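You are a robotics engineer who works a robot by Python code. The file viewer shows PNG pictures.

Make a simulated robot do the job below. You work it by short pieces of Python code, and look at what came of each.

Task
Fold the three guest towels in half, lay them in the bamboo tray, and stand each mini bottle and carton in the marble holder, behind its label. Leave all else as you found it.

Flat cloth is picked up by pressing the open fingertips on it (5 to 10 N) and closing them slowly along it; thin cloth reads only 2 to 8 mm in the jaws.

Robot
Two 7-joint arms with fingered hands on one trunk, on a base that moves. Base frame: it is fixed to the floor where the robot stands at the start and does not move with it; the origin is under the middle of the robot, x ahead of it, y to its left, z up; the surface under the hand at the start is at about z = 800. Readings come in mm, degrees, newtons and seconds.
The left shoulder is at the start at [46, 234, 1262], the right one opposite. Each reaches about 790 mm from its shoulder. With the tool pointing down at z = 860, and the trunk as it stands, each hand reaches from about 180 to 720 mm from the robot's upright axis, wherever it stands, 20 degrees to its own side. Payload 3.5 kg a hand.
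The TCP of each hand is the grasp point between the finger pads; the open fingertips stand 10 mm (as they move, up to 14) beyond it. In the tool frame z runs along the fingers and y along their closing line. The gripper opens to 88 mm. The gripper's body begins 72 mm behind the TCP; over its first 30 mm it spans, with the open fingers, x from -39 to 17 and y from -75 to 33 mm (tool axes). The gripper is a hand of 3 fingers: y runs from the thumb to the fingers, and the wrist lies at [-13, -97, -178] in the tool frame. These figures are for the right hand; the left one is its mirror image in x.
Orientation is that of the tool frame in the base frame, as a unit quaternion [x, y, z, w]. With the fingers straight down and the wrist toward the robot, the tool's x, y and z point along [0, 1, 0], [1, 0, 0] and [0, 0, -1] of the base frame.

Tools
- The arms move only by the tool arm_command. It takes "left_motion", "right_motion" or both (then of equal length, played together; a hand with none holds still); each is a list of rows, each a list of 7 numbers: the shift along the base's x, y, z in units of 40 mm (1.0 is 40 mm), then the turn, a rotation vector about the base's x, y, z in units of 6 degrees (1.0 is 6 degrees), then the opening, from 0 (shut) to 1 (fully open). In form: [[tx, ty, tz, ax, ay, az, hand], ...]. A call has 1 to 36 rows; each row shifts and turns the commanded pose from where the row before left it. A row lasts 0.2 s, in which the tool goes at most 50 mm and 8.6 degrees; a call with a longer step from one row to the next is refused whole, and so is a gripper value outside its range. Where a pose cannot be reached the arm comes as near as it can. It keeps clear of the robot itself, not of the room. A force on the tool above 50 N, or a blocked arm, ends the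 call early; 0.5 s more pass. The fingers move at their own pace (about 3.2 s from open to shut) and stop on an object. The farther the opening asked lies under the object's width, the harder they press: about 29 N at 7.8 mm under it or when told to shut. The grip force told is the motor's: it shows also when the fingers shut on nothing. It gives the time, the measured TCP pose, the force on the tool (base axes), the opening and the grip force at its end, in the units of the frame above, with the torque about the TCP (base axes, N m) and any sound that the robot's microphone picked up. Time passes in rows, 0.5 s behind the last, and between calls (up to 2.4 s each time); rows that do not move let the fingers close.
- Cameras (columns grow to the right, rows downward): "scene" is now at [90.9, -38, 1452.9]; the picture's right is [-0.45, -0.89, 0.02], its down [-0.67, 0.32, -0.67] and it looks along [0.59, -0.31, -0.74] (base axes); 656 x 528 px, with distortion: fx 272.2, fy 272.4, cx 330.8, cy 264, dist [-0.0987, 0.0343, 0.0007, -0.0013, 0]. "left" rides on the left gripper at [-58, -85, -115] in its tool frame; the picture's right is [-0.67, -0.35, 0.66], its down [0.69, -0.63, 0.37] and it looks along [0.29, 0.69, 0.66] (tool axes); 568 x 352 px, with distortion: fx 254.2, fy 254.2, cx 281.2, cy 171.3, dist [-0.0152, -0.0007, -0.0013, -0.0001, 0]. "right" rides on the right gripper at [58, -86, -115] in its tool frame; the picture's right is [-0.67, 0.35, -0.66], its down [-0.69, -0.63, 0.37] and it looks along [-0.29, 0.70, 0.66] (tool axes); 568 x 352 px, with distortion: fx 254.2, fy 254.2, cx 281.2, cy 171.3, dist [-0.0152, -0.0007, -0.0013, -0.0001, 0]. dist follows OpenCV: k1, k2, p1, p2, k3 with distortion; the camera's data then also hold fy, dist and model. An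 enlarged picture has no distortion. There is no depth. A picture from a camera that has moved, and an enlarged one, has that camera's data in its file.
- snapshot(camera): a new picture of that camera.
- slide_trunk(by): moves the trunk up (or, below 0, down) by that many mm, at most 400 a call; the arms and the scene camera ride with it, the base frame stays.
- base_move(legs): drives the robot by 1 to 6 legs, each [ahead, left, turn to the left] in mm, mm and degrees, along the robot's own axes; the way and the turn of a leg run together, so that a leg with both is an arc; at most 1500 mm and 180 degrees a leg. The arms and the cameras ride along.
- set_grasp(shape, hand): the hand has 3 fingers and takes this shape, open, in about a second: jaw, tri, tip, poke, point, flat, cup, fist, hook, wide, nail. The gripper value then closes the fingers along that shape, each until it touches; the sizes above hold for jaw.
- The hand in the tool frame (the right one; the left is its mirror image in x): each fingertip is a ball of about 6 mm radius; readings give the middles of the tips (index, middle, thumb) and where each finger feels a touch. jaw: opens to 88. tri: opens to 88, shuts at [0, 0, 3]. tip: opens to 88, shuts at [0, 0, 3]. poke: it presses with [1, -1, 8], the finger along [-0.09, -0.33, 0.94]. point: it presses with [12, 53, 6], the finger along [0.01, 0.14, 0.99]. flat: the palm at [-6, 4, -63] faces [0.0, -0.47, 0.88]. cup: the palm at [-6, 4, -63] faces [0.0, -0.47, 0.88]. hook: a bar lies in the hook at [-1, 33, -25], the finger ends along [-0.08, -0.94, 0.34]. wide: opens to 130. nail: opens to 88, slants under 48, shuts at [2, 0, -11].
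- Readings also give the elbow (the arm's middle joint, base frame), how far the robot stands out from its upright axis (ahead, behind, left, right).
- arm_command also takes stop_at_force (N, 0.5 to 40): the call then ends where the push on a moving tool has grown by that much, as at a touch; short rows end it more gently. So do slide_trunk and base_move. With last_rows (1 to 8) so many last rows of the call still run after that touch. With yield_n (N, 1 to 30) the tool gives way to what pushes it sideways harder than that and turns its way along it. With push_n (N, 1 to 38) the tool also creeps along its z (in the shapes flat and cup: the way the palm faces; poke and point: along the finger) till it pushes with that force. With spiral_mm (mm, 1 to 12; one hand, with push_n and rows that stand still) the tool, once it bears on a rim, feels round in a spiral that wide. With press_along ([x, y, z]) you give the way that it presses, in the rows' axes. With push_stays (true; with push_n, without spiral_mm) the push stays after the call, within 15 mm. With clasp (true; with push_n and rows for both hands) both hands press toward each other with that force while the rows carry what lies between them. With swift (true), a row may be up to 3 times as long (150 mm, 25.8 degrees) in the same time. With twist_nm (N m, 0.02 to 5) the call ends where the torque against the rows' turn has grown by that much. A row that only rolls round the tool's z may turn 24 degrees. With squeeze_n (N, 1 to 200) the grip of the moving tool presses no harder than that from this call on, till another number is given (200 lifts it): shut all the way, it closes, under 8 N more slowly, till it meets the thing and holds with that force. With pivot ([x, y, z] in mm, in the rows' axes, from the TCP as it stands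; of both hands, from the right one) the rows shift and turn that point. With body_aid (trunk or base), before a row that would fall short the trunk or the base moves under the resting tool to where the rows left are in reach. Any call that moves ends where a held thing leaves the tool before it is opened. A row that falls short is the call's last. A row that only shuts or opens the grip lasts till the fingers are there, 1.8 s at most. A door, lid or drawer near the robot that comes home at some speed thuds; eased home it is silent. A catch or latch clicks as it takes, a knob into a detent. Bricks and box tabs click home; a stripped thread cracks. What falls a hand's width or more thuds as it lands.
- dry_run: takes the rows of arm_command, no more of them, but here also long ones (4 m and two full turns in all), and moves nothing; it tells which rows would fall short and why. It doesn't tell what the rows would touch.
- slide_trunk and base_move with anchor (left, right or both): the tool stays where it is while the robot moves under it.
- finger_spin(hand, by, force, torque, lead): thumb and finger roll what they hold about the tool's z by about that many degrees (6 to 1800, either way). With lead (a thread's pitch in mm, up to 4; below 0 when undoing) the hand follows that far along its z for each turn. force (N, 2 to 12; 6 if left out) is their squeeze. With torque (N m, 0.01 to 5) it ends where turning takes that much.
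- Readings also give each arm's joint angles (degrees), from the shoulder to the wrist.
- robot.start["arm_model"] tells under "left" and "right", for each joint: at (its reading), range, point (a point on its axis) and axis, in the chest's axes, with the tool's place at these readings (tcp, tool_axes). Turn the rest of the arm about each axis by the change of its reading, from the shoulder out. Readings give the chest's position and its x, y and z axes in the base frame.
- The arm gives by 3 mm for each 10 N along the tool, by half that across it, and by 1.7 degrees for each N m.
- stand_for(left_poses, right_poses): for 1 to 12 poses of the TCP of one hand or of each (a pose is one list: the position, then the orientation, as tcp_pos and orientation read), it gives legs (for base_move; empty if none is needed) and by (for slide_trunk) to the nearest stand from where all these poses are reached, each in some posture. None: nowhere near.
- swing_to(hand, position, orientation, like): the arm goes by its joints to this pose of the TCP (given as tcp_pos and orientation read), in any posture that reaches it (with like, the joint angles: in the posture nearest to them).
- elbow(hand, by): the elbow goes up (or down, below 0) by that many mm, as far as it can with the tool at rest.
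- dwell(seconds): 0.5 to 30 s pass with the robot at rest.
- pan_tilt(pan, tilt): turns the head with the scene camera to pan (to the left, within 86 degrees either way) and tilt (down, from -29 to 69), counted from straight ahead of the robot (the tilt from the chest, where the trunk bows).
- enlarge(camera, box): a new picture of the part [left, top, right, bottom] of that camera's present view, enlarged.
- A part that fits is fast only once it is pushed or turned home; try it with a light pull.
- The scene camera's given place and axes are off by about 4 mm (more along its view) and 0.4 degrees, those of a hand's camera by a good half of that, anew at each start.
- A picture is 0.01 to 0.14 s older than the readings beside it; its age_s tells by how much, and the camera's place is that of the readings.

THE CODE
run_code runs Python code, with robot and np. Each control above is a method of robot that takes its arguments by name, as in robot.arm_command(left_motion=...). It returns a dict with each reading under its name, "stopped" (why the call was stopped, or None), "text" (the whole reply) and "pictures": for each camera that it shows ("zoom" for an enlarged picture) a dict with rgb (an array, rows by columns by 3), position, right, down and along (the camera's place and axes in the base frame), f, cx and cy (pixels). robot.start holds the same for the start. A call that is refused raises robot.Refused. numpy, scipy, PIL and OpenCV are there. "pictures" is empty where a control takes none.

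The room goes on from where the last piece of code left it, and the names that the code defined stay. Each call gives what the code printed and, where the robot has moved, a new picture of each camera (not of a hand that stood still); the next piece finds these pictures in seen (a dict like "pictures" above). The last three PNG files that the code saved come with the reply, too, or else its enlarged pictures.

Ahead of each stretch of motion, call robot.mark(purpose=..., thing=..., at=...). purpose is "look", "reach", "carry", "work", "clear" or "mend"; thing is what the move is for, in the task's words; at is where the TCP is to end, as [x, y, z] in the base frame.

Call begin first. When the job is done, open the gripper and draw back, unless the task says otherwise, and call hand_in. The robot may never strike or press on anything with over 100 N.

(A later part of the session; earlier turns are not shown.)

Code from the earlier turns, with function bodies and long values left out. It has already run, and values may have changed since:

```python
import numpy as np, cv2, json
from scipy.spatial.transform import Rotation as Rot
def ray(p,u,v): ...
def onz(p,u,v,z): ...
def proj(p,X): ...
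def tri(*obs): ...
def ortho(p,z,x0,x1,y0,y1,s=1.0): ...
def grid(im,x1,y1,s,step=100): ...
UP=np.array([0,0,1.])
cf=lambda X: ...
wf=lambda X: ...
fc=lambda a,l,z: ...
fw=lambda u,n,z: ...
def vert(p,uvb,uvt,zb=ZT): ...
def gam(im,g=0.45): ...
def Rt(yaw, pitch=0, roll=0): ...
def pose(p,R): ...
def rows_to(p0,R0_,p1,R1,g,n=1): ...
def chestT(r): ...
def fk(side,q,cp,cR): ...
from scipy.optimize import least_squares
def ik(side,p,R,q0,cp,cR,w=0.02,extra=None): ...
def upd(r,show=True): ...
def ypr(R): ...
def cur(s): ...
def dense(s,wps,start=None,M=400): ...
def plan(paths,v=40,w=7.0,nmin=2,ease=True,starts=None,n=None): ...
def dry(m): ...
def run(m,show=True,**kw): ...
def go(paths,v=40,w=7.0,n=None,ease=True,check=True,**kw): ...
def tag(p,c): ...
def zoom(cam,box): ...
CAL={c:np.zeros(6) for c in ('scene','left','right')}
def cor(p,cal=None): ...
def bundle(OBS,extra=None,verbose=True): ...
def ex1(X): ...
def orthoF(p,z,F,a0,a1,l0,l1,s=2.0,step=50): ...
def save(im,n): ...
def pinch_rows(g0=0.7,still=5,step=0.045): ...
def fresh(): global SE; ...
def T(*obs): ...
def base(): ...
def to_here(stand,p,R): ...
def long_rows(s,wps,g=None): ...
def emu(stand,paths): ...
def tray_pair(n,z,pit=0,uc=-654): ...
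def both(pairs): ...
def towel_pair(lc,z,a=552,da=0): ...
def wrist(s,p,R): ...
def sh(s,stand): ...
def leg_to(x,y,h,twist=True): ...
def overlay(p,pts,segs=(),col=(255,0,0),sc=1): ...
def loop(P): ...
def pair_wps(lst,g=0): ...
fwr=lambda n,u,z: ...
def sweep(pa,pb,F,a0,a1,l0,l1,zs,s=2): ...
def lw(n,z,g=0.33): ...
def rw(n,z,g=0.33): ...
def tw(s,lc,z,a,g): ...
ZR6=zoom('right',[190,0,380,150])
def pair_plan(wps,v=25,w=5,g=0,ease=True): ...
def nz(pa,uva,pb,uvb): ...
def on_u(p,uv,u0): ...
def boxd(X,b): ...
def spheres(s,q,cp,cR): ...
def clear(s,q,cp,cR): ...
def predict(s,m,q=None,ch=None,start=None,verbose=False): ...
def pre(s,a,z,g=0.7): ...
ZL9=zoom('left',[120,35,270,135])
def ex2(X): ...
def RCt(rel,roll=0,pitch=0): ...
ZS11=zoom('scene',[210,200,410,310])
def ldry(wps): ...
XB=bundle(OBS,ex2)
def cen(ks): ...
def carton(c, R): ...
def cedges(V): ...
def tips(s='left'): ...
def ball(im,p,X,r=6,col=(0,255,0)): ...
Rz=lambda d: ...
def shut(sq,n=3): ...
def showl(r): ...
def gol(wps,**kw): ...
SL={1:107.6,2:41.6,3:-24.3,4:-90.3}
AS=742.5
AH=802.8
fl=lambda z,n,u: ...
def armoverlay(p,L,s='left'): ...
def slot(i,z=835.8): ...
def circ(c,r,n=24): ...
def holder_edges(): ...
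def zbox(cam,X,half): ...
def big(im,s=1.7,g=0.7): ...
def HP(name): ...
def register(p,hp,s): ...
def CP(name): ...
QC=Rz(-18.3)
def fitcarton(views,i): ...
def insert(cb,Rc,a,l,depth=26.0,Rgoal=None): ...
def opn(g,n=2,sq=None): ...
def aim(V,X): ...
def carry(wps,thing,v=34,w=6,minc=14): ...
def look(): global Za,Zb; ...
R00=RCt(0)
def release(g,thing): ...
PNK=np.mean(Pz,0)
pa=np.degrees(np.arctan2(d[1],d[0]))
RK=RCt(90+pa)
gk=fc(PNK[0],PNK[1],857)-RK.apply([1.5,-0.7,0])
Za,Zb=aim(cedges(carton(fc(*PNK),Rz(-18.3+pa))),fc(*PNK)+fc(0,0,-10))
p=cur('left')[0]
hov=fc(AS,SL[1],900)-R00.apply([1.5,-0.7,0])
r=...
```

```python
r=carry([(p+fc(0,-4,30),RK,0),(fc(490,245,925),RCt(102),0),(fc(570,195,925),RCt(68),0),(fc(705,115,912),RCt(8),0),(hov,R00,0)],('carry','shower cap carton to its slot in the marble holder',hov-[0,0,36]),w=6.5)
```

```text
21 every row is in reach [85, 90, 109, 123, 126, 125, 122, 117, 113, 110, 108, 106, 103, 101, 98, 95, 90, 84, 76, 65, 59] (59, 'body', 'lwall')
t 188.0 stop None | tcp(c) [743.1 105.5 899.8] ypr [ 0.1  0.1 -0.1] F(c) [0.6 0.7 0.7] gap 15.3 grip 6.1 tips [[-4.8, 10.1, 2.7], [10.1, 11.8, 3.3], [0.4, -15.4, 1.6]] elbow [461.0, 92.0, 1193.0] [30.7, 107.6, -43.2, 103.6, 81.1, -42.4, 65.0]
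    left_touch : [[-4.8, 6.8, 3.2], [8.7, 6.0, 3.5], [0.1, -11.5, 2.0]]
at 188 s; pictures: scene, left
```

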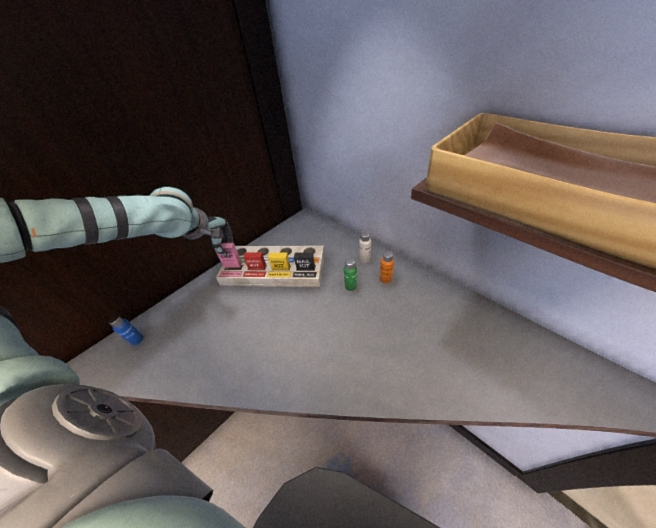

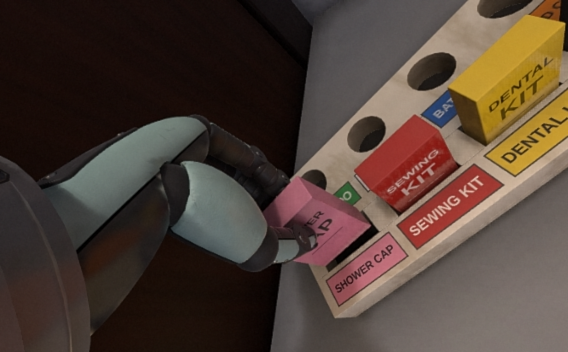

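```python
look()
```

```text
at 188 s; pictures: a.png, b.png
```

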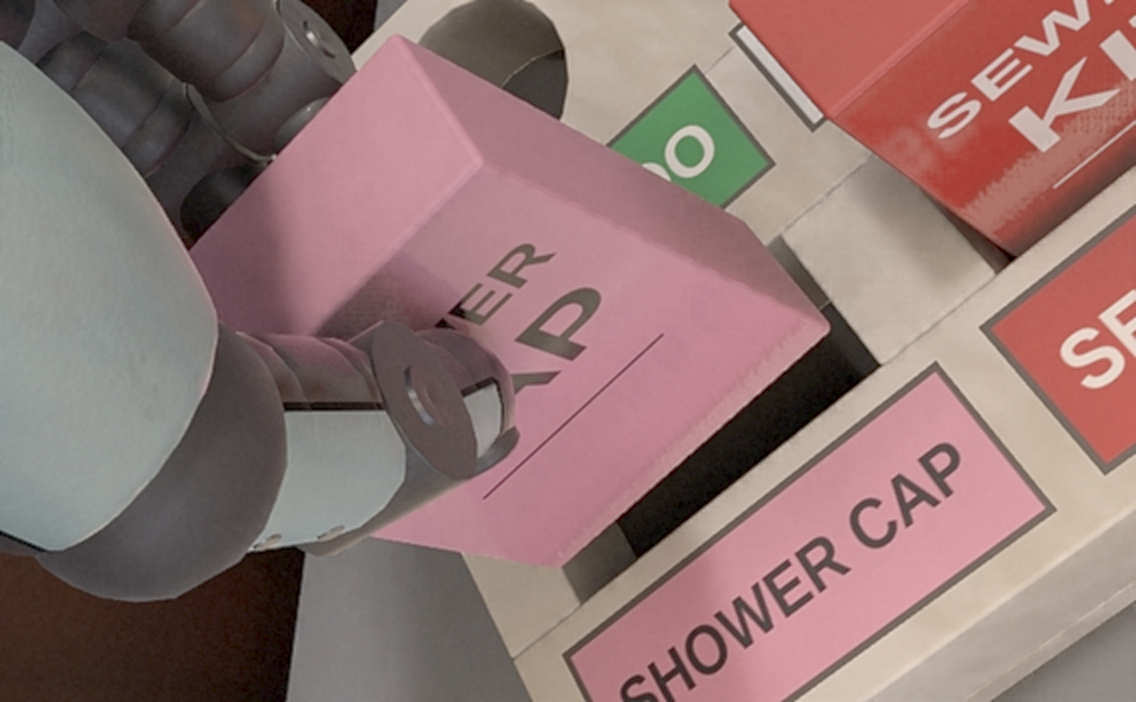

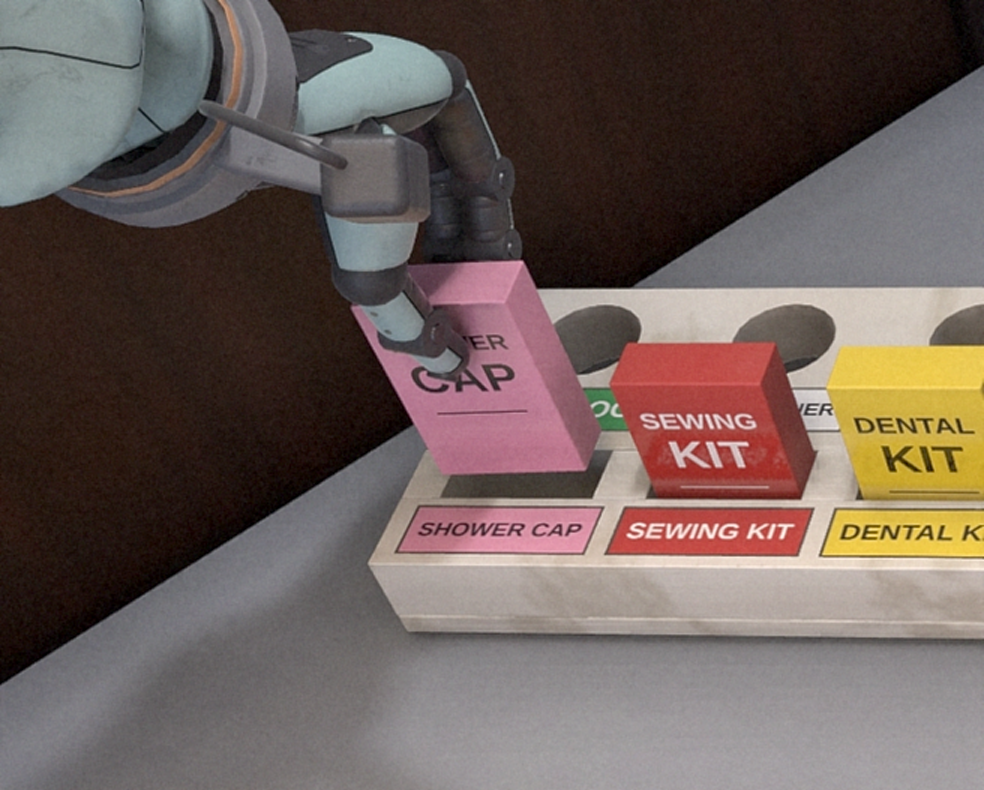

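```python
vh=(Za,dict(s1FR=(882,365),s1BR=(783,235),s1FL=(582,605),s2FL=(999,272),l1BR=(936,361),l1FR=(1056,510),l1BL=(561,654),l2BL=(978,327),l2FL=(1107,474),m1BR=(696,64),m1FR=(775,164),m2FL=(814,131)),
    dict(TBR=(395,33),TFR=(483,160),BFR=(831,329),BBR=(745,221),BFL=(553,570)),2)
vs=(Zb,dict(s1FL=(441,497),s1FR=(592,497),s1BR=(612,450),l1FL=(395,553),l1FR=(585,554),l1BR=(603,507),l1BL=(417,506),l2FL=(605,554),l2FR=(799,556),l2BR=(813,508),l2BL=(622,507),l3FL=(820,556),s2BR=(817,451)),
    dict(TBR=(523,260),TFR=(505,303),BFL=(443,474),BFR=(586,470),BBR=(600,431),TFL=(351,308)),1.5)
fitcarton([vh],1);cb,Rc=fitcarton([vh,vs],1)
if np.linalg.norm(cf(cb)[:2]-[AS,SL[1]])<5 and np.degrees((QC*Rc.inv()).magnitude())<6 and 9<cb[2]-835.8<15:
    r=insert(cb,Rc,AS,SL[1],depth=25)
    Zb=zoom('scene',[195,205,305,295]);save(Zb['rgb'],'b.png')
```

```text
reg left [1.54, -0.2, -1.44, -0.02, -0.03, -0.08] res 1.6
bottom centre rel. slot [-0.2 -1.7 10.9] rot (about a,l,z) [-0.9 -0.4  1.6] res 0.9 0.44
  reg left [1.54, -0.2, -1.44, -0.02, -0.03, -0.08] res 1.6
  reg scene [-0.13, -0.06, 0.14, 0.02, -0.01, -0.09] res 1.6
bottom centre rel. slot [ 0.4 -1.4  9.5] rot (about a,l,z) [-1.1  0.   1.7] res 1.7 0.84
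t 190.2 stop None | tcp(c) [742.8 106.2 866.9] ypr [-1.7 -0.1  0.9] F(c) [1.  1.3 4. ] gap 14.3 grip 6.4 tips [[-4.8, 10.1, 2.7], [8.9, 10.3, 2.7], [0.4, -15.4, 1.6]] elbow [468.0, 92.0, 1172.0] [29.0, 103.4, -44.2, 101.9, 75.1, -40.4, 65.2]
    left_touch : [[-5.1, 7.2, 3.4], [9.4, 7.6, 2.3], [-0.1, -10.5, 2.4]]
bottom now at z 812.5
at 190 s; pictures: scene, left, b.png
```

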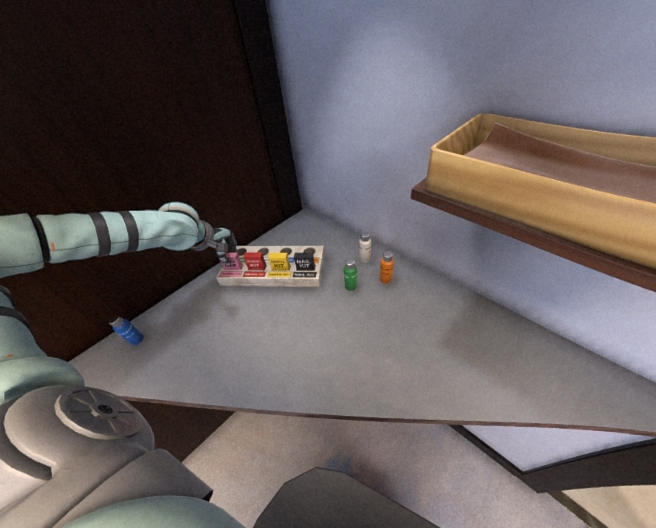

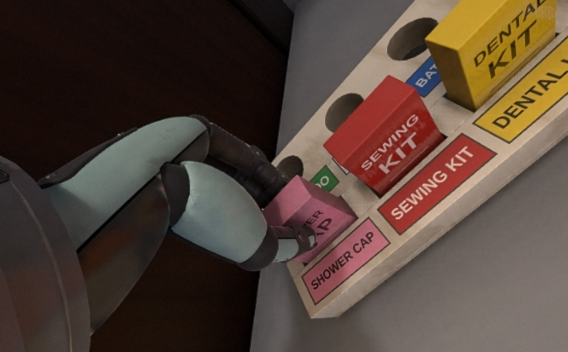

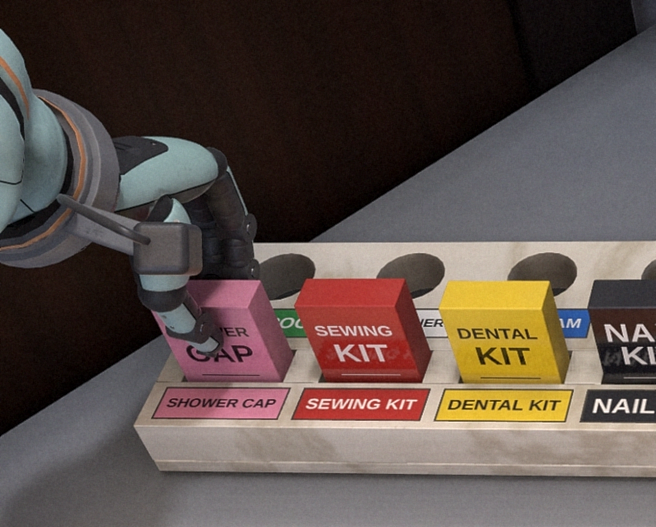

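```python
BOT={k:cf(XB[k+'Top']) for k in ('green','white','orange')};BOT['blue']=np.array([531.1,295.3,891.8]);print(BOT)
def side(p,c,s=8):
    o=cor(p)['position'];d=(c-o)*[1,1,0];d/=np.linalg.norm(d);e=np.array([-d[1],d[0],0])
    return orthoF(p,0,lambda z,w,_: c*[1,1,0]+e*w+UP*z,790,905,-25,25,s,step=10)
ims=[side(ZS11,fc(*BOT['green'])),side(ZL9,fc(*BOT['orange'])),side(ZR6,fc(*BOT['green']))]
save(gam(np.hstack(ims),0.7),'a.png')
```

```text
{'green': array([ 708.7, -205.8,  891.9]), 'white': array([ 806.8, -241.3,  891.7]), 'orange': array([ 733.8, -294.1,  891.8]), 'blue': array([531.1, 295.3, 891.8])}
at 190 s; pictures: a.png
```

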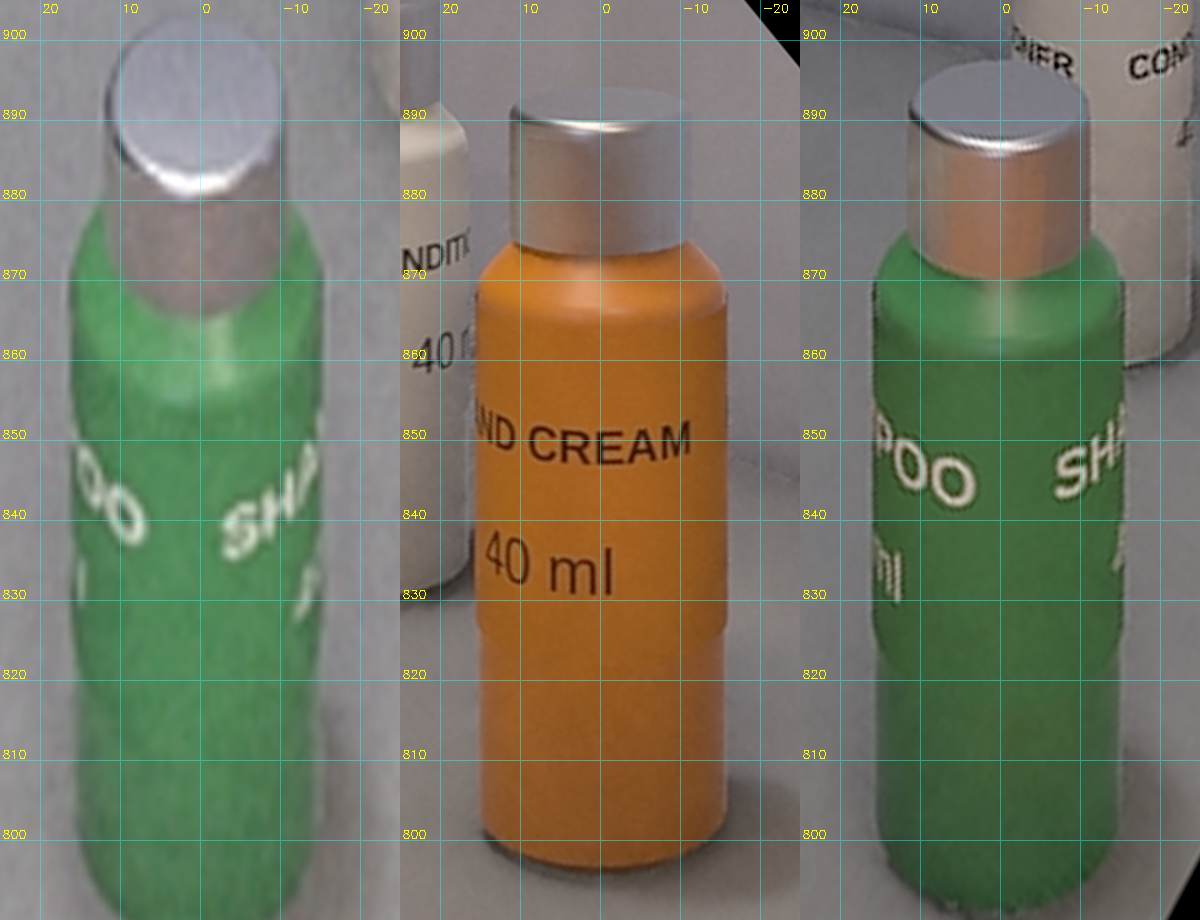

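```python
release(0.36,'shower cap carton')
BH=86.8
def bottle_edges(top,ax=UP):
    Rb=Rot.align_vectors([ax],[UP])[0];E=[]
    for h,rr in ((0,11.3),(16.3,11.3),(23,15.6),(BH,15.25)): E+=loop([top+Rb.apply(x) for x in circ([0,0,-h],rr,16)])
    return E
GO=np.array([1.6,-0.7,0])
p,R=cur('left');RBl=RCt(50);gb=fc(*BOT['blue'][:2],887)-RBl.apply(GO)
r=carry([(p+fc(-2,0,40),R,0.36),(fc(640,185,935),RCt(22),0.47),(gb+[0,0,35],RBl,0.47)],('reach','bath foam bottle',gb),w=6.5)
```

```text
t 191.7 stop None | tcp(c) [743.  106.5 865.5] ypr [-1.7 -0.1  0.9] F(c) [0.6 1.1 0.7] gap 30.3 grip 0.1 tips [[-4.5, 20.7, 3.0], [9.0, 22.1, 4.9], [-0.6, -22.8, 2.8]] elbow [468.0, 92.0, 1171.0] [29.0, 103.4, -44.3, 101.9, 74.9, -40.4, 65.2]
    left_mean force : [0.93, 0.81, 1.73]
    right_mean force : [1.09, 1.78, -1.56]
12 every row is in reach [59, 60, 62, 65, 66, 67, 66, 64, 62, 59, 55, 54] (54, 'body', 'lwall')
t 194.5 stop None | tcp(c) [532.6 295.1 922.3] ypr [50.1  0.3  0. ] F(c) [0.5 1.2 0.2] gap 39.8 grip 0.0 tips [[-5.4, 25.9, 2.8], [9.0, 26.3, 3.8], [-0.2, -27.4, 3.0]] elbow [333.9, 94.0, 1326.0] [37.2, 144.2, -86.7, 126.2, 55.2, -31.1, 124.2]
at 195 s; pictures: scene, left
```

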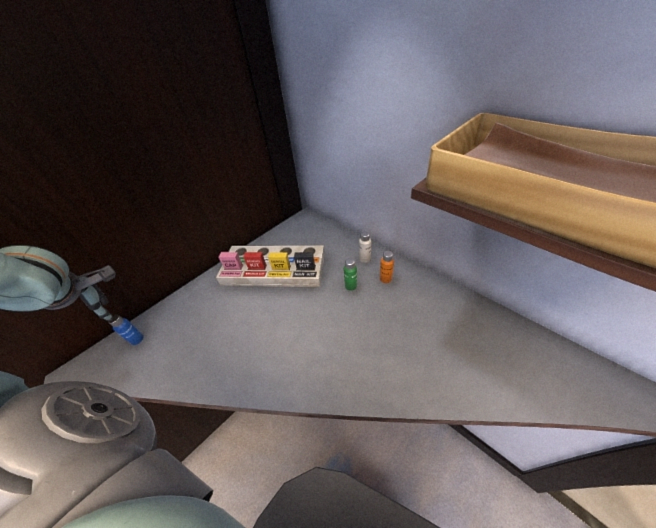

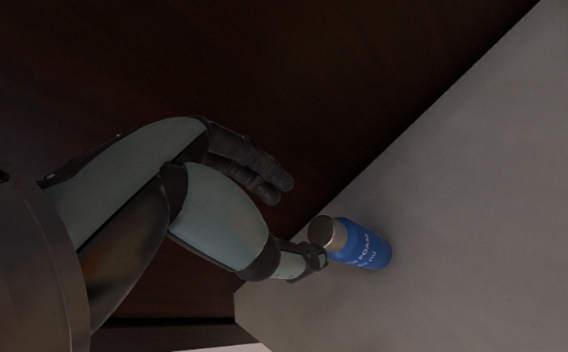

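```python
fresh();Za,Zb=aim(bottle_edges(fc(*BOT['blue'])),fc(*BOT['blue'])+fc(0,0,-15))
```

```text
at 195 s; pictures: a.png, b.png
```

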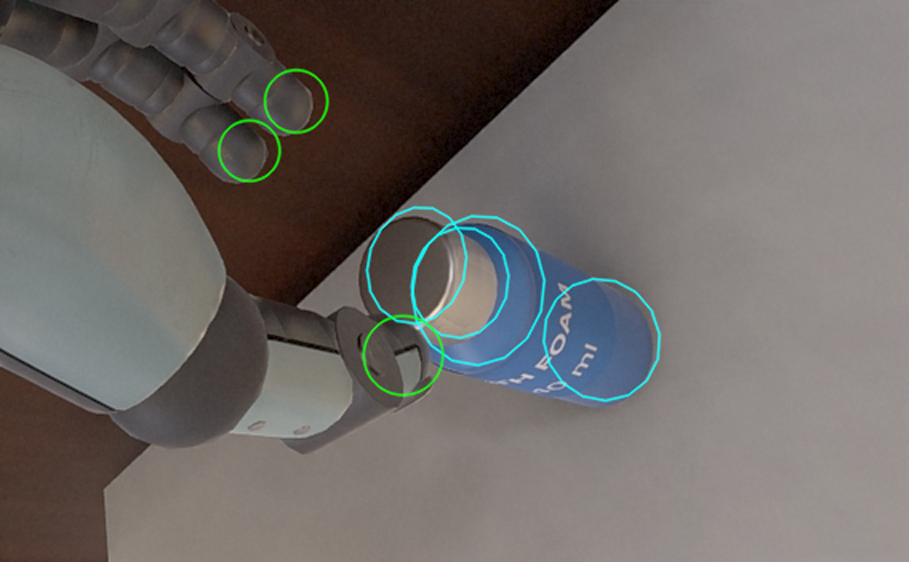

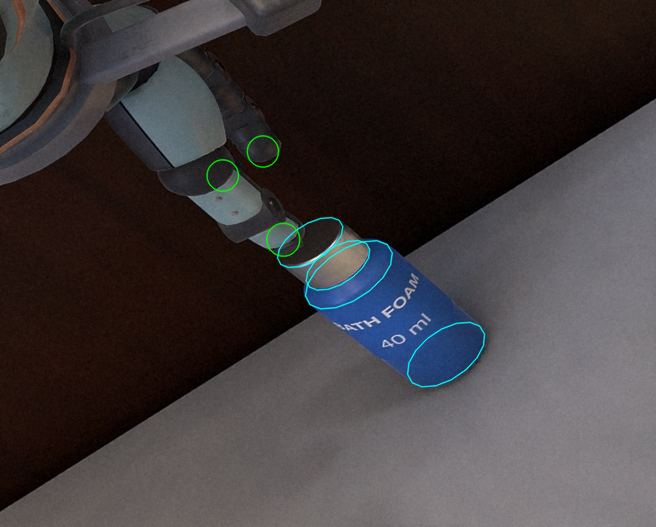

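```python
r=gol([(gb,RBl,0.42)],v=14)
r=shut(8)
```

```text
t 195.9 stop None | tcp(c) [533.1 294.5 887. ] ypr [50.1 -0.1  0.4] F(c) [0.  0.6 1. ] gap 37.1 grip 0.1 tips [[-4.9, 24.7, 3.4], [9.3, 23.9, 3.8], [0.3, -25.0, 2.9]] elbow [354.0, 108.0, 1302.0] [41.0, 138.1, -91.8, 125.1, 47.9, -35.2, 131.5]
t 197.7 stop None | tcp(c) [532.8 294.3 887.2] ypr [50.1 -0.1  0.4] F(c) [0.  0.6 1.2] gap 13.6 grip 5.5 tips [[-6.0, 12.3, 2.7], [9.2, 11.3, 3.6], [-1.0, -17.2, 3.3]] elbow [353.0, 108.0, 1302.0] [41.1, 138.1, -91.9, 125.1, 47.9, -35.3, 131.5]
    left_mean force : [0.32, 0.62, 1.24]
    left_touch : [[-4.1, 8.6, 3.4], [6.9, 8.1, 4.3], [0.1, -11.9, 2.8]]
    right_mean force : [0.25, 2.49, -1.47]
at 198 s; pictures: scene, left
```

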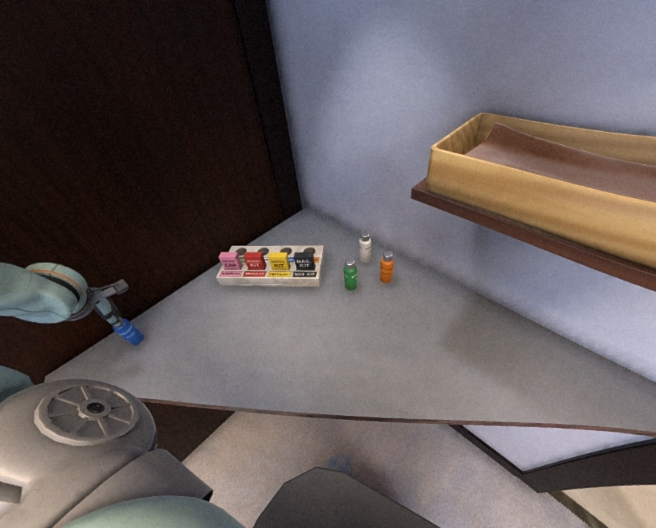

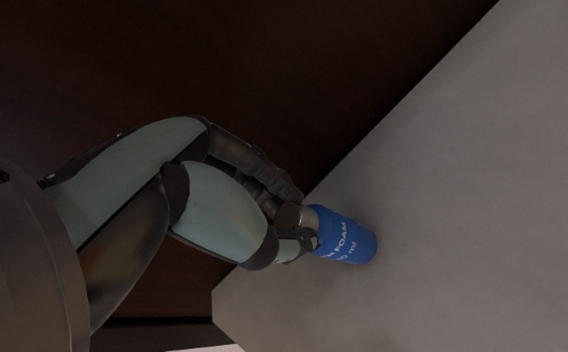

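```python
p=cur('left')[0];hov=fc(AH,SL[3],930)-R00.apply([1.3,-1.3,0])
r=carry([(p+fc(2,-3,28),RBl,0),(fc(660,150,982),RCt(25),0),(fc(785,-10,982),RCt(2),0),(hov+[0,0,25],R00,0),(hov,R00,0)],('carry','bath foam bottle to its hole in the marble holder',hov-[0,0,36]),v=30)
```

```text
19 every row is in reach [54, 55, 55, 57, 64, 68, 73, 78, 83, 89, 96, 103, 111, 117, 122, 124, 124, 124, 124] (54, 'body', 'lwall')
t 202.0 stop None | tcp(c) [804.6 -25.7 929. ] ypr [-0.1  0.1 -0.1] F(c) [ 0.2  0.2 -0.2] gap 11.9 grip 7.4 tips [[-5.6, 11.5, 4.0], [9.5, 11.5, 3.6], [-0.8, -16.4, 2.8]] elbow [521.0, 13.0, 1078.0] [47.3, 76.8, -29.7, 94.8, 79.2, -84.4, 74.5]
    left_touch : [[-2.8, 7.5, 4.9], [7.5, 7.5, 3.4], [0.9, -13.1, 2.6]]
at 202 s; pictures: scene, left
```

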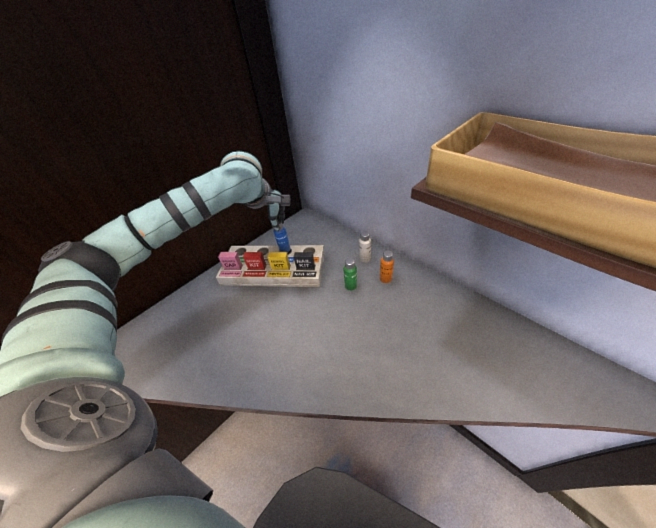

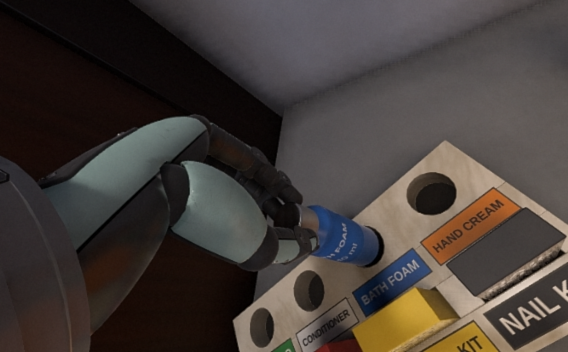

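```python
def lookb():
    global Za,Zb
    fresh();p,R=cur('left')
    Za=zbox('left',p+[0,0,-55],85);Zb=zbox('scene',p+[0,0,-55],55)
    save(big(Za['rgb'],2,0.6),'a.png');save(big(Zb['rgb'],1.5,0.8),'b.png')
lookb()
```

```text
at 202 s; pictures: a.png, b.png
```

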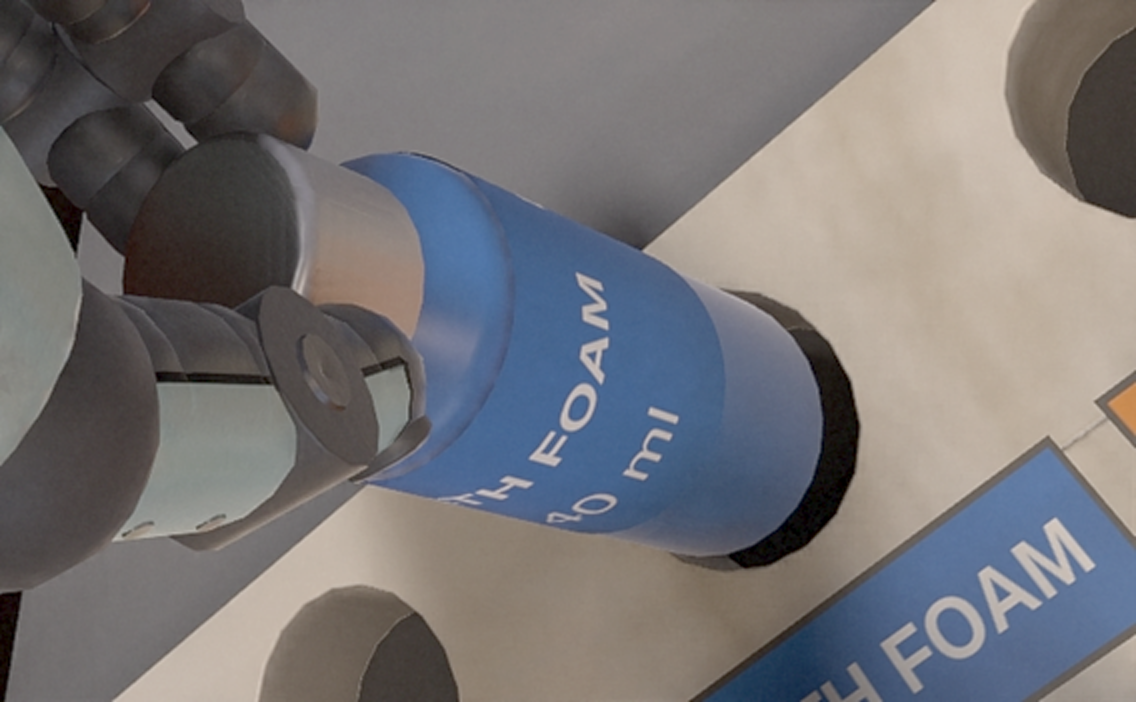

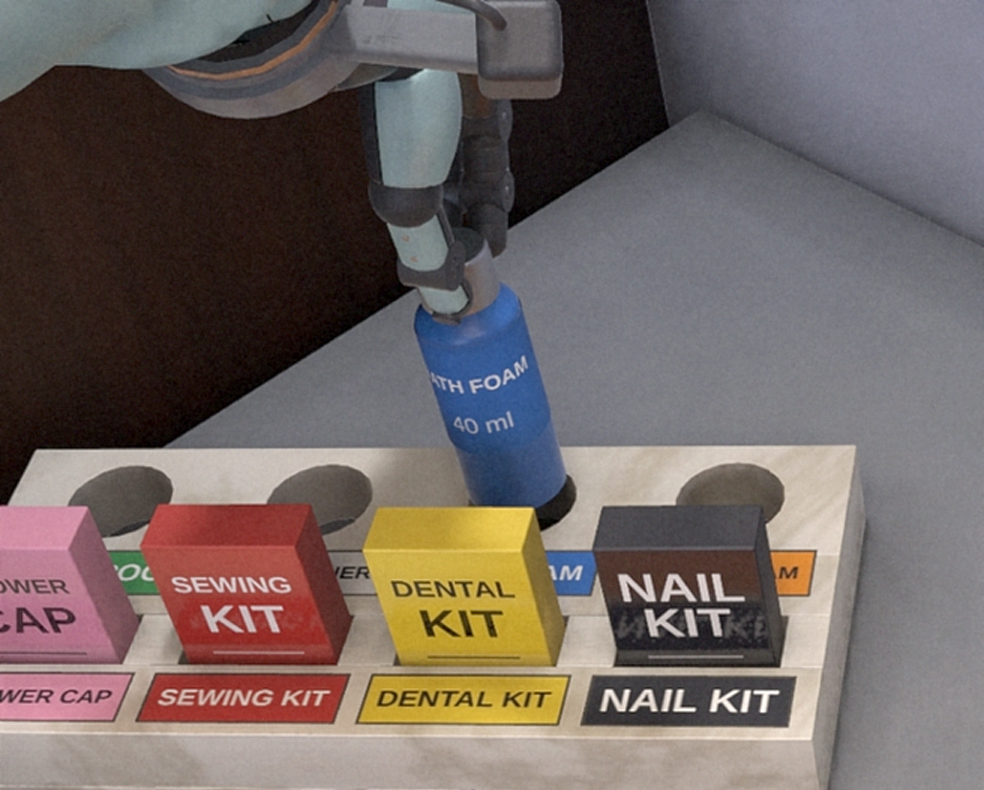

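```python
def register2(p,hp,s):
    q0=cor(p);B=np.array([q0['right'],q0['down'],q0['along']]).T
    def mk(x):
        q=dict(q0);q['position']=q0['position']+x[:3];q['right'],q['down'],q['along']=(Rot.from_rotvec(x[3:],degrees=True).as_matrix()@B).T;return q
    px=lambda uv:(np.array(uv)+0.5)/s-0.5
    x0=np.array([1.2,0,-1.1,0,0,0]) if p['cam']=='left' else np.zeros(6)
    def f(x):
        q=mk(x);e=[(x-x0)[:3]/1.2,(x-x0)[3:]/0.15]
        for k,uv in hp.items():
            if k[0]=='r':
                c=HP('h'+k[1]+'FL');sc_=q['f']/np.linalg.norm(c-q['position'])
                e.append([(np.linalg.norm(onz(q,*px(w),835.8)-c)-16.9)*sc_ for w in uv])
            else: e.append(proj(q,HP(k))-px(uv))
        return np.concatenate(e)
    r=least_squares(f,x0,loss='soft_l1');print('  reg',p['cam'],r.x.round(2).tolist(),'res',np.abs(r.fun[6:]).max().round(1));return mk(r.x)
def fitbottle(views,i):
    V=[(register2(p,hp,s),b,s) for p,hp,b,s in views];zg=cur('left')[0][2]-82.2-1.0
    def f(x):
        c=fc(*x[:3]);ax=(QC*Rot.from_rotvec([x[3],x[4],0],degrees=True)).apply(UP);e=[(x[2]-zg)/1.0*0.25]
        for q,b,s in V:
            for k,pts in b.items():
                for uv in pts:
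                    o,d=ray(q,*((np.array(uv)+0.5)/s-0.5))
                    if k in ('label','low','cap'):
                        n=np.cross(d,ax);n/=np.linalg.norm(n);e.append(abs((o-c)@n)-dict(label=15.65,low=15.2,cap=11.3)[k])
                    else:
                        h,rr=dict(bot=(0.7,14.9),ring=(22.3,15.65),top=(86.2,11.1))[k];cc=c+ax*h
                        X=o+d*((cc-o)@ax)/(d@ax);e.append(np.linalg.norm(X-cc)-rr)
        return np.array(e)/0.25
    r=least_squares(f,np.array([AH,SL[i],zg,0,0.]),loss='soft_l1');x=r.x
    print('bottom centre rel. hole',x[:3]-[AH,SL[i],835.8],'tilt (about a,l)',x[3:],'res mm',(np.abs(r.fun).max()*.25).round(2),(np.sqrt(np.mean(r.fun**2))*.25).round(2))
    return fc(*x[:3]),QC*Rot.from_rotvec([x[3],x[4],0],degrees=True)
vh=(Za,dict(r3=[(760,294),(830,345),(859,425),(845,490),(800,545),(735,569)],r2=[(260,690),(275,640),(310,600),(360,585),(410,605),(445,655)],r4=[(1030,10),(1005,75),(1015,135),(1045,178),(1090,205)],m3BR=(1047,436),m4BL=(1094,401)),
    dict(label=[(470,173),(545,208),(650,255),(375,485),(450,504),(590,533)],bot=[(790,333),(815,385),(822,440),(805,492),(770,535),(715,556)],ring=[(690,285),(718,340),(724,390),(705,455),(660,510)],top=[(125,258),(145,200),(200,145)]),2)
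vs=(Zb,dict(l3FL=(356,722),l3FR=(561,725),l3BR=(571,676),l3BL=(373,674),l4FL=(581,725),l4FR=(790,726),l2FL=(136,721),l2FR=(334,723),m4BR=(816,551),m4FR=(810,597),r4=[(677,500),(700,471),(740,463),(784,492)],r2=[(272,495),(325,465),(372,492)]),
    dict(label=[(417,335),(445,430),(524,320),(549,405)],low=[(469,490),(565,475)]),1.5)
fitbottle([vh],3);cb,Rc=fitbottle([vh,vs],3)
```

```text
reg left [0.34, 0.29, -0.91, 0.05, 0.06, 0.06] res 3.2
bottom centre rel. hole [-1.8 -0.9  8.7] tilt (about a,l) [-3.2  2.3] res mm 1.25 0.48
  reg left [0.34, 0.29, -0.91, 0.05, 0.06, 0.06] res 3.2
  reg scene [0.49, 0.12, 0.19, 0.03, 0.02, -0.05] res 1.8
bottom centre rel. hole [-2.1 -0.9  9.4] tilt (about a,l) [-2.7  2.1] res mm 1.37 0.49
at 202 s; pictures: none, as the robot has not moved
```

```python
def showfit(vh,vs,cb,Rc):
    for v,n in ((vh,'a.png'),(vs,'b.png')):
        q=register2(v[0],v[1],v[3]);q=dict(q);q['cam']='none';CAL['none']=np.zeros(6)
        ax=Rc.apply(UP);E=bottle_edges(cb+ax*BH,ax)+loop([cb+Rc.apply(x) for x in circ([0,0,22.3],15.65,16)])
        for i in SL: E+=loop(circ(fc(AH,SL[i],835.8),17,24))
        q['rgb']=gam(q['rgb'],0.65);save(overlay(q,[],E,col=(255,255,0),sc=v[3]),n)
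    CAL.pop('none')
showfit(vh,vs,cb,Rc)
```

```text
reg left [0.34, 0.29, -0.91, 0.05, 0.06, 0.06] res 3.2
  reg scene [0.49, 0.12, 0.19, 0.03, 0.02, -0.05] res 1.8
at 202 s; pictures: a.png, b.png
```

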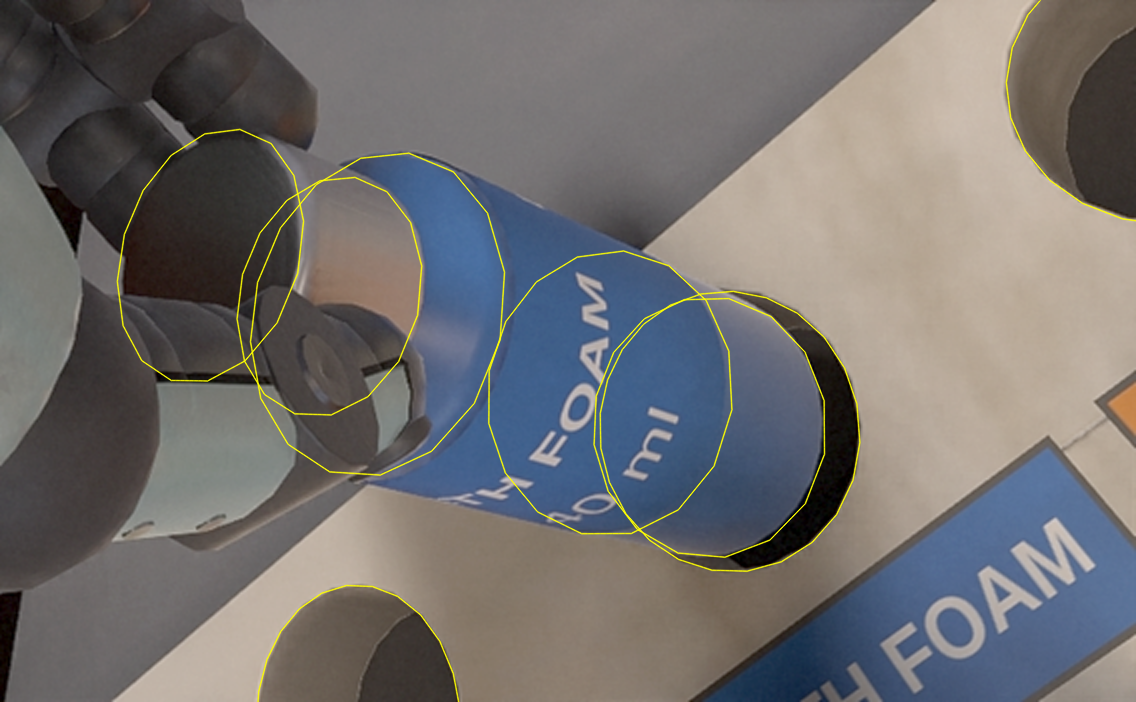

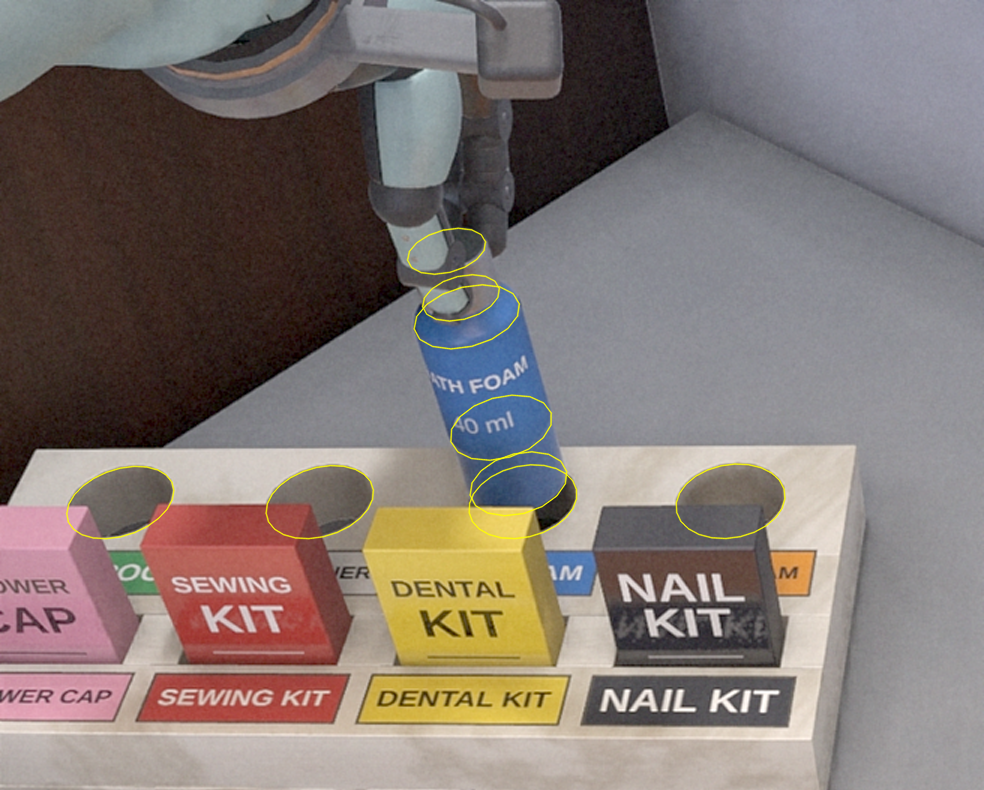

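```python
vh[2].pop('ring')
cb,Rc=fitbottle([vh,vs],3)
if np.linalg.norm(cf(cb)[:2]-[AH,SL[3]])<4 and np.degrees((QC*Rc.inv()).magnitude())<6:
    r=insert(cb,Rc,AH,SL[3],depth=25)
    Zb=zoom('scene',[225,195,335,285]);save(Zb['rgb'],'b.png')
```

```text
reg left [0.34, 0.29, -0.91, 0.05, 0.06, 0.06] res 3.2
  reg scene [0.49, 0.12, 0.19, 0.03, 0.02, -0.05] res 1.8
bottom centre rel. hole [-2.4 -1.1 10.1] tilt (about a,l) [-2.5  1.8] res mm 0.78 0.27
t 204.5 stop stopped in row 9 (left hand): the force on the tool changed by as much as was asked; the commanded pose now lies on the row's line, as far along as the tool got | tcp(c) [803.6 -28.5 897.9] ypr [-0.1  1.9  2.2] F(c) [0.2 0.5 1.9] gap 11.9 grip 7.9 tips [[-5.0, 10.9, 3.4], [10.8, 10.7, 3.8], [-0.8, -16.4, 2.8]] elbow [519.0, 11.0, 1062.0] [44.9, 74.5, -31.5, 96.0, 71.5, -82.1, 76.7]
    left_touch : [[-2.4, 6.9, 2.5], [8.0, 7.2, 3.7], [1.7, -13.1, 3.2]]
    stopped in row 9 (left hand) : the force on the tool changed by as much as was asked; the commanded pose now lies on the row's line, as far along as the tool got
bottom now at z 814.8
at 205 s; pictures: scene, left, b.png
```

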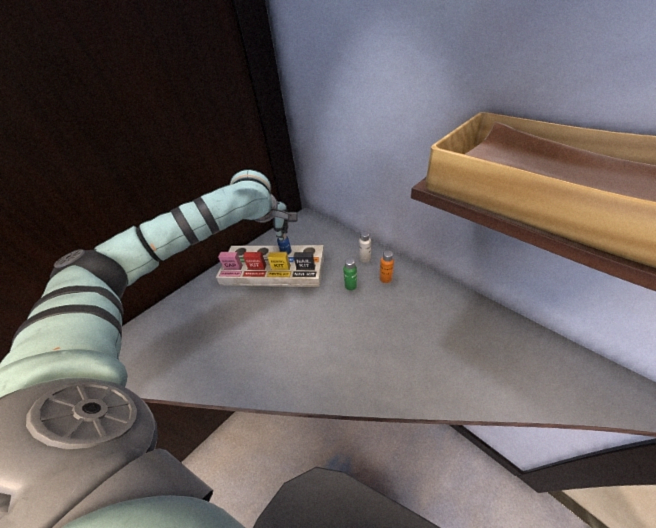

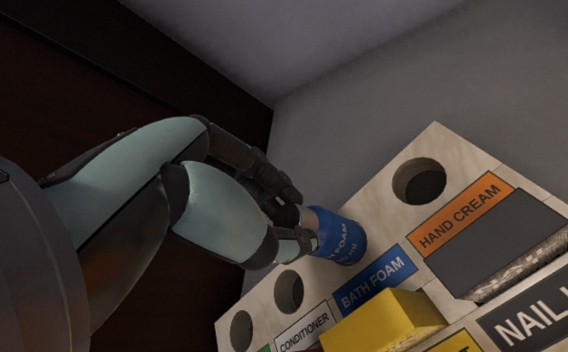

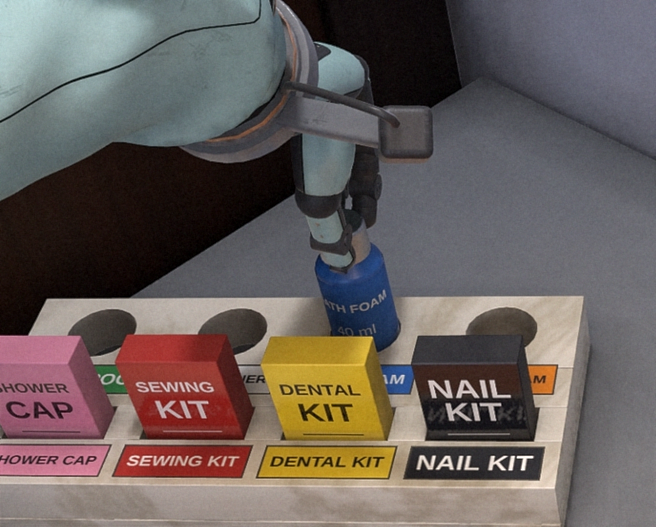

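```python
release(0.42,'bath foam bottle')
p,R=cur('left');RG=RCt(-50);gb=fc(*BOT['green'][:2],887)-RG.apply(GO)
r=carry([(p+fc(0,0,32),R,0.42),(fc(760,-120,940),RCt(-25),0.47),(gb+[0,0,35],RG,0.47)],('reach','shampoo bottle',gb),w=6.5)
```

```text
t 206.1 stop None | tcp(c) [804.4 -27.7 897.3] ypr [0.1 2.  2.2] F(c) [0.6 0.6 1.6] gap 36.0 grip 0.2 tips [[-5.5, 23.6, 3.0], [9.1, 25.0, 2.9], [0.5, -25.1, 3.1]] elbow [519.0, 11.0, 1062.0] [44.8, 74.5, -31.4, 95.8, 71.4, -81.9, 76.5]
    left_mean force : [0.81, 0.41, 1.83]
    right_mean force : [-0.74, 0.54, -1.11]
11 every row is in reach [130, 130, 139, 149, 151, 154, 144, 134, 125, 121, 119] (119, 'cam', 'shelf')
t 208.7 stop None | tcp(c) [ 707.4 -208.5  922.4] ypr [-50.4  -0.2   0. ] F(c) [1.3 0.3 0.8] gap 39.8 grip 0.1 tips [[-4.9, 26.2, 3.0], [9.4, 26.6, 2.8], [-0.5, -26.7, 3.0]] elbow [533.0, -47.0, 1042.0] [53.8, 63.8, -33.6, 106.0, 88.8, -80.0, 41.0]
at 209 s; pictures: scene, left
```

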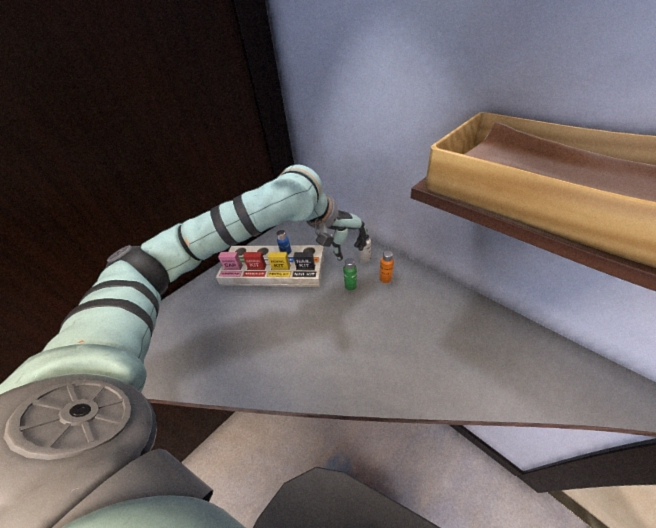

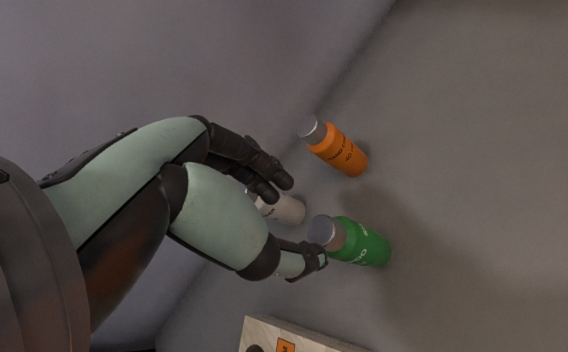

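```python
fresh();Za,Zb=aim(bottle_edges(fc(*BOT['green'])),fc(*BOT['green'])+fc(0,0,-15))
Zc=zoom('scene',[215,195,335,295]);save(overlay(Zc,[],bottle_edges(fc(AH,SL[3],898.8)),col=(255,255,0)),'c.png')
```

```text
at 209 s; pictures: a.png, b.png, c.png
```

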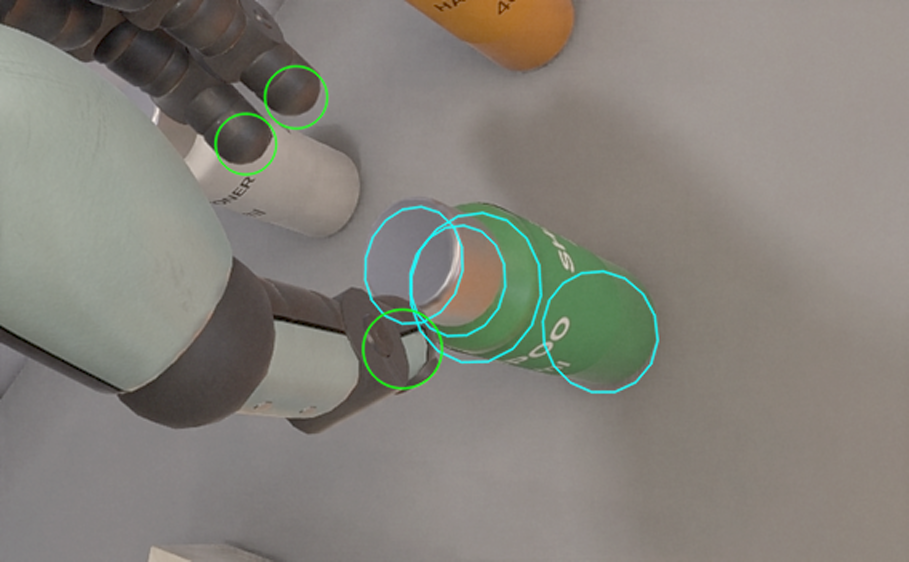

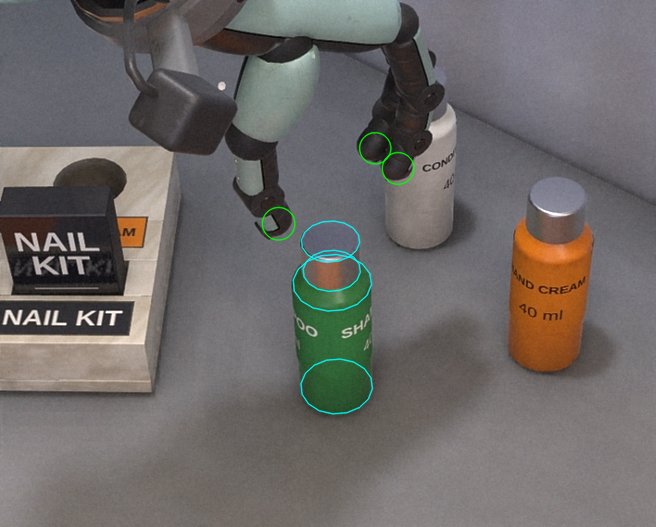

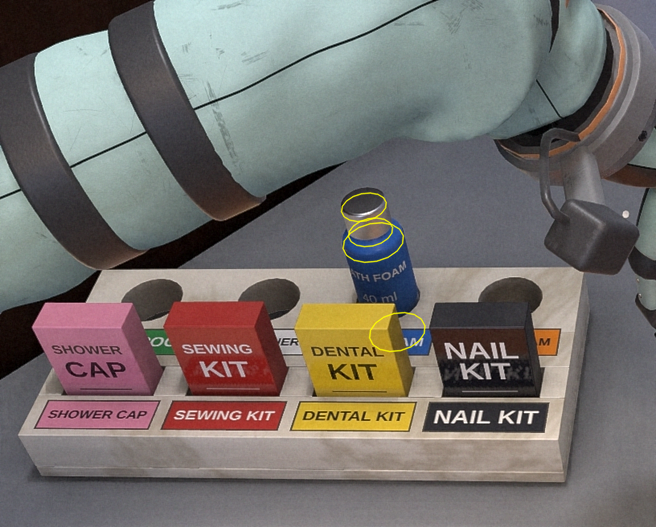

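```python
r=gol([(gb+RG.apply([0,0.7,0]),RG,0.42)],v=14)
r=shut(8,4)
assert 9<r['left_finger_gap']<20 and len(r.get('left_touch',[]))==3
p=cur('left')[0];R1=RCt(33);hov=fc(AH,SL[1],930)-R1.apply([1.6,-2,0])
r=carry([(p+fc(-3,2,35),RG,0),(fc(695,-110,985),RCt(-25),0),(fc(735,50,988),RCt(18),0),(hov+fc(-6,-4,50),R1,0),(hov+[0,0,22],R1,0),(hov,R1,0)],('carry','shampoo bottle to its hole in the marble holder',hov-[0,0,34]),v=30)
```

```text
t 210.2 stop None | tcp(c) [ 708.5 -206.9  887. ] ypr [-50.1  -0.2   0.2] F(c) [ 0.3 -0.2  0.4] gap 37.4 grip 0.1 tips [[-5.3, 24.8, 2.6], [9.2, 24.4, 3.0], [-0.1, -25.3, 2.7]] elbow [527.0, -45.0, 1023.0] [50.0, 61.8, -34.3, 104.7, 83.9, -76.0, 38.5]
t 212.1 stop None | tcp(c) [ 708.9 -207.1  886.2] ypr [-49.7  -0.2   0. ] F(c) [0.1 0.3 0.8] gap 18.4 grip 5.8 tips [[-4.8, 14.2, 3.6], [9.1, 14.1, 2.9], [-0.5, -14.9, 1.9]] elbow [527.0, -45.0, 1023.0] [50.1, 61.7, -34.5, 104.7, 83.6, -76.1, 39.2]
    left_mean force : [0.28, 0.07, 0.91]
    left_touch : [[-3.1, 10.6, 2.9], [7.0, 9.7, 3.0], [-0.4, -11.3, 2.3]]
    right_mean force : [-0.77, 0.5, -1.14]
20 every row is in reach [133, 123, 114, 117, 130, 144, 142, 141, 142, 145, 147, 149, 138, 118, 94, 62, 38, 28, 27, 27] (27, 'body', 'lwall')
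t 216.6 stop None | tcp(c) [805.  108.1 930.3] ypr [32.8  0.1  0.1] F(c) [ 1.2  0.1 -0.5] gap 16.0 grip 5.7 tips [[-4.9, 14.1, 3.4], [9.1, 14.1, 2.9], [-1.1, -14.9, 3.1]] elbow [505.0, 50.0, 1113.0] [42.5, 87.1, -31.7, 89.3, 81.2, -90.3, 99.4]
    left_touch : [[-2.5, 10.8, 4.1], [7.8, 10.2, 2.9], [0.5, -11.1, 2.9]]
at 217 s; pictures: scene, left
```

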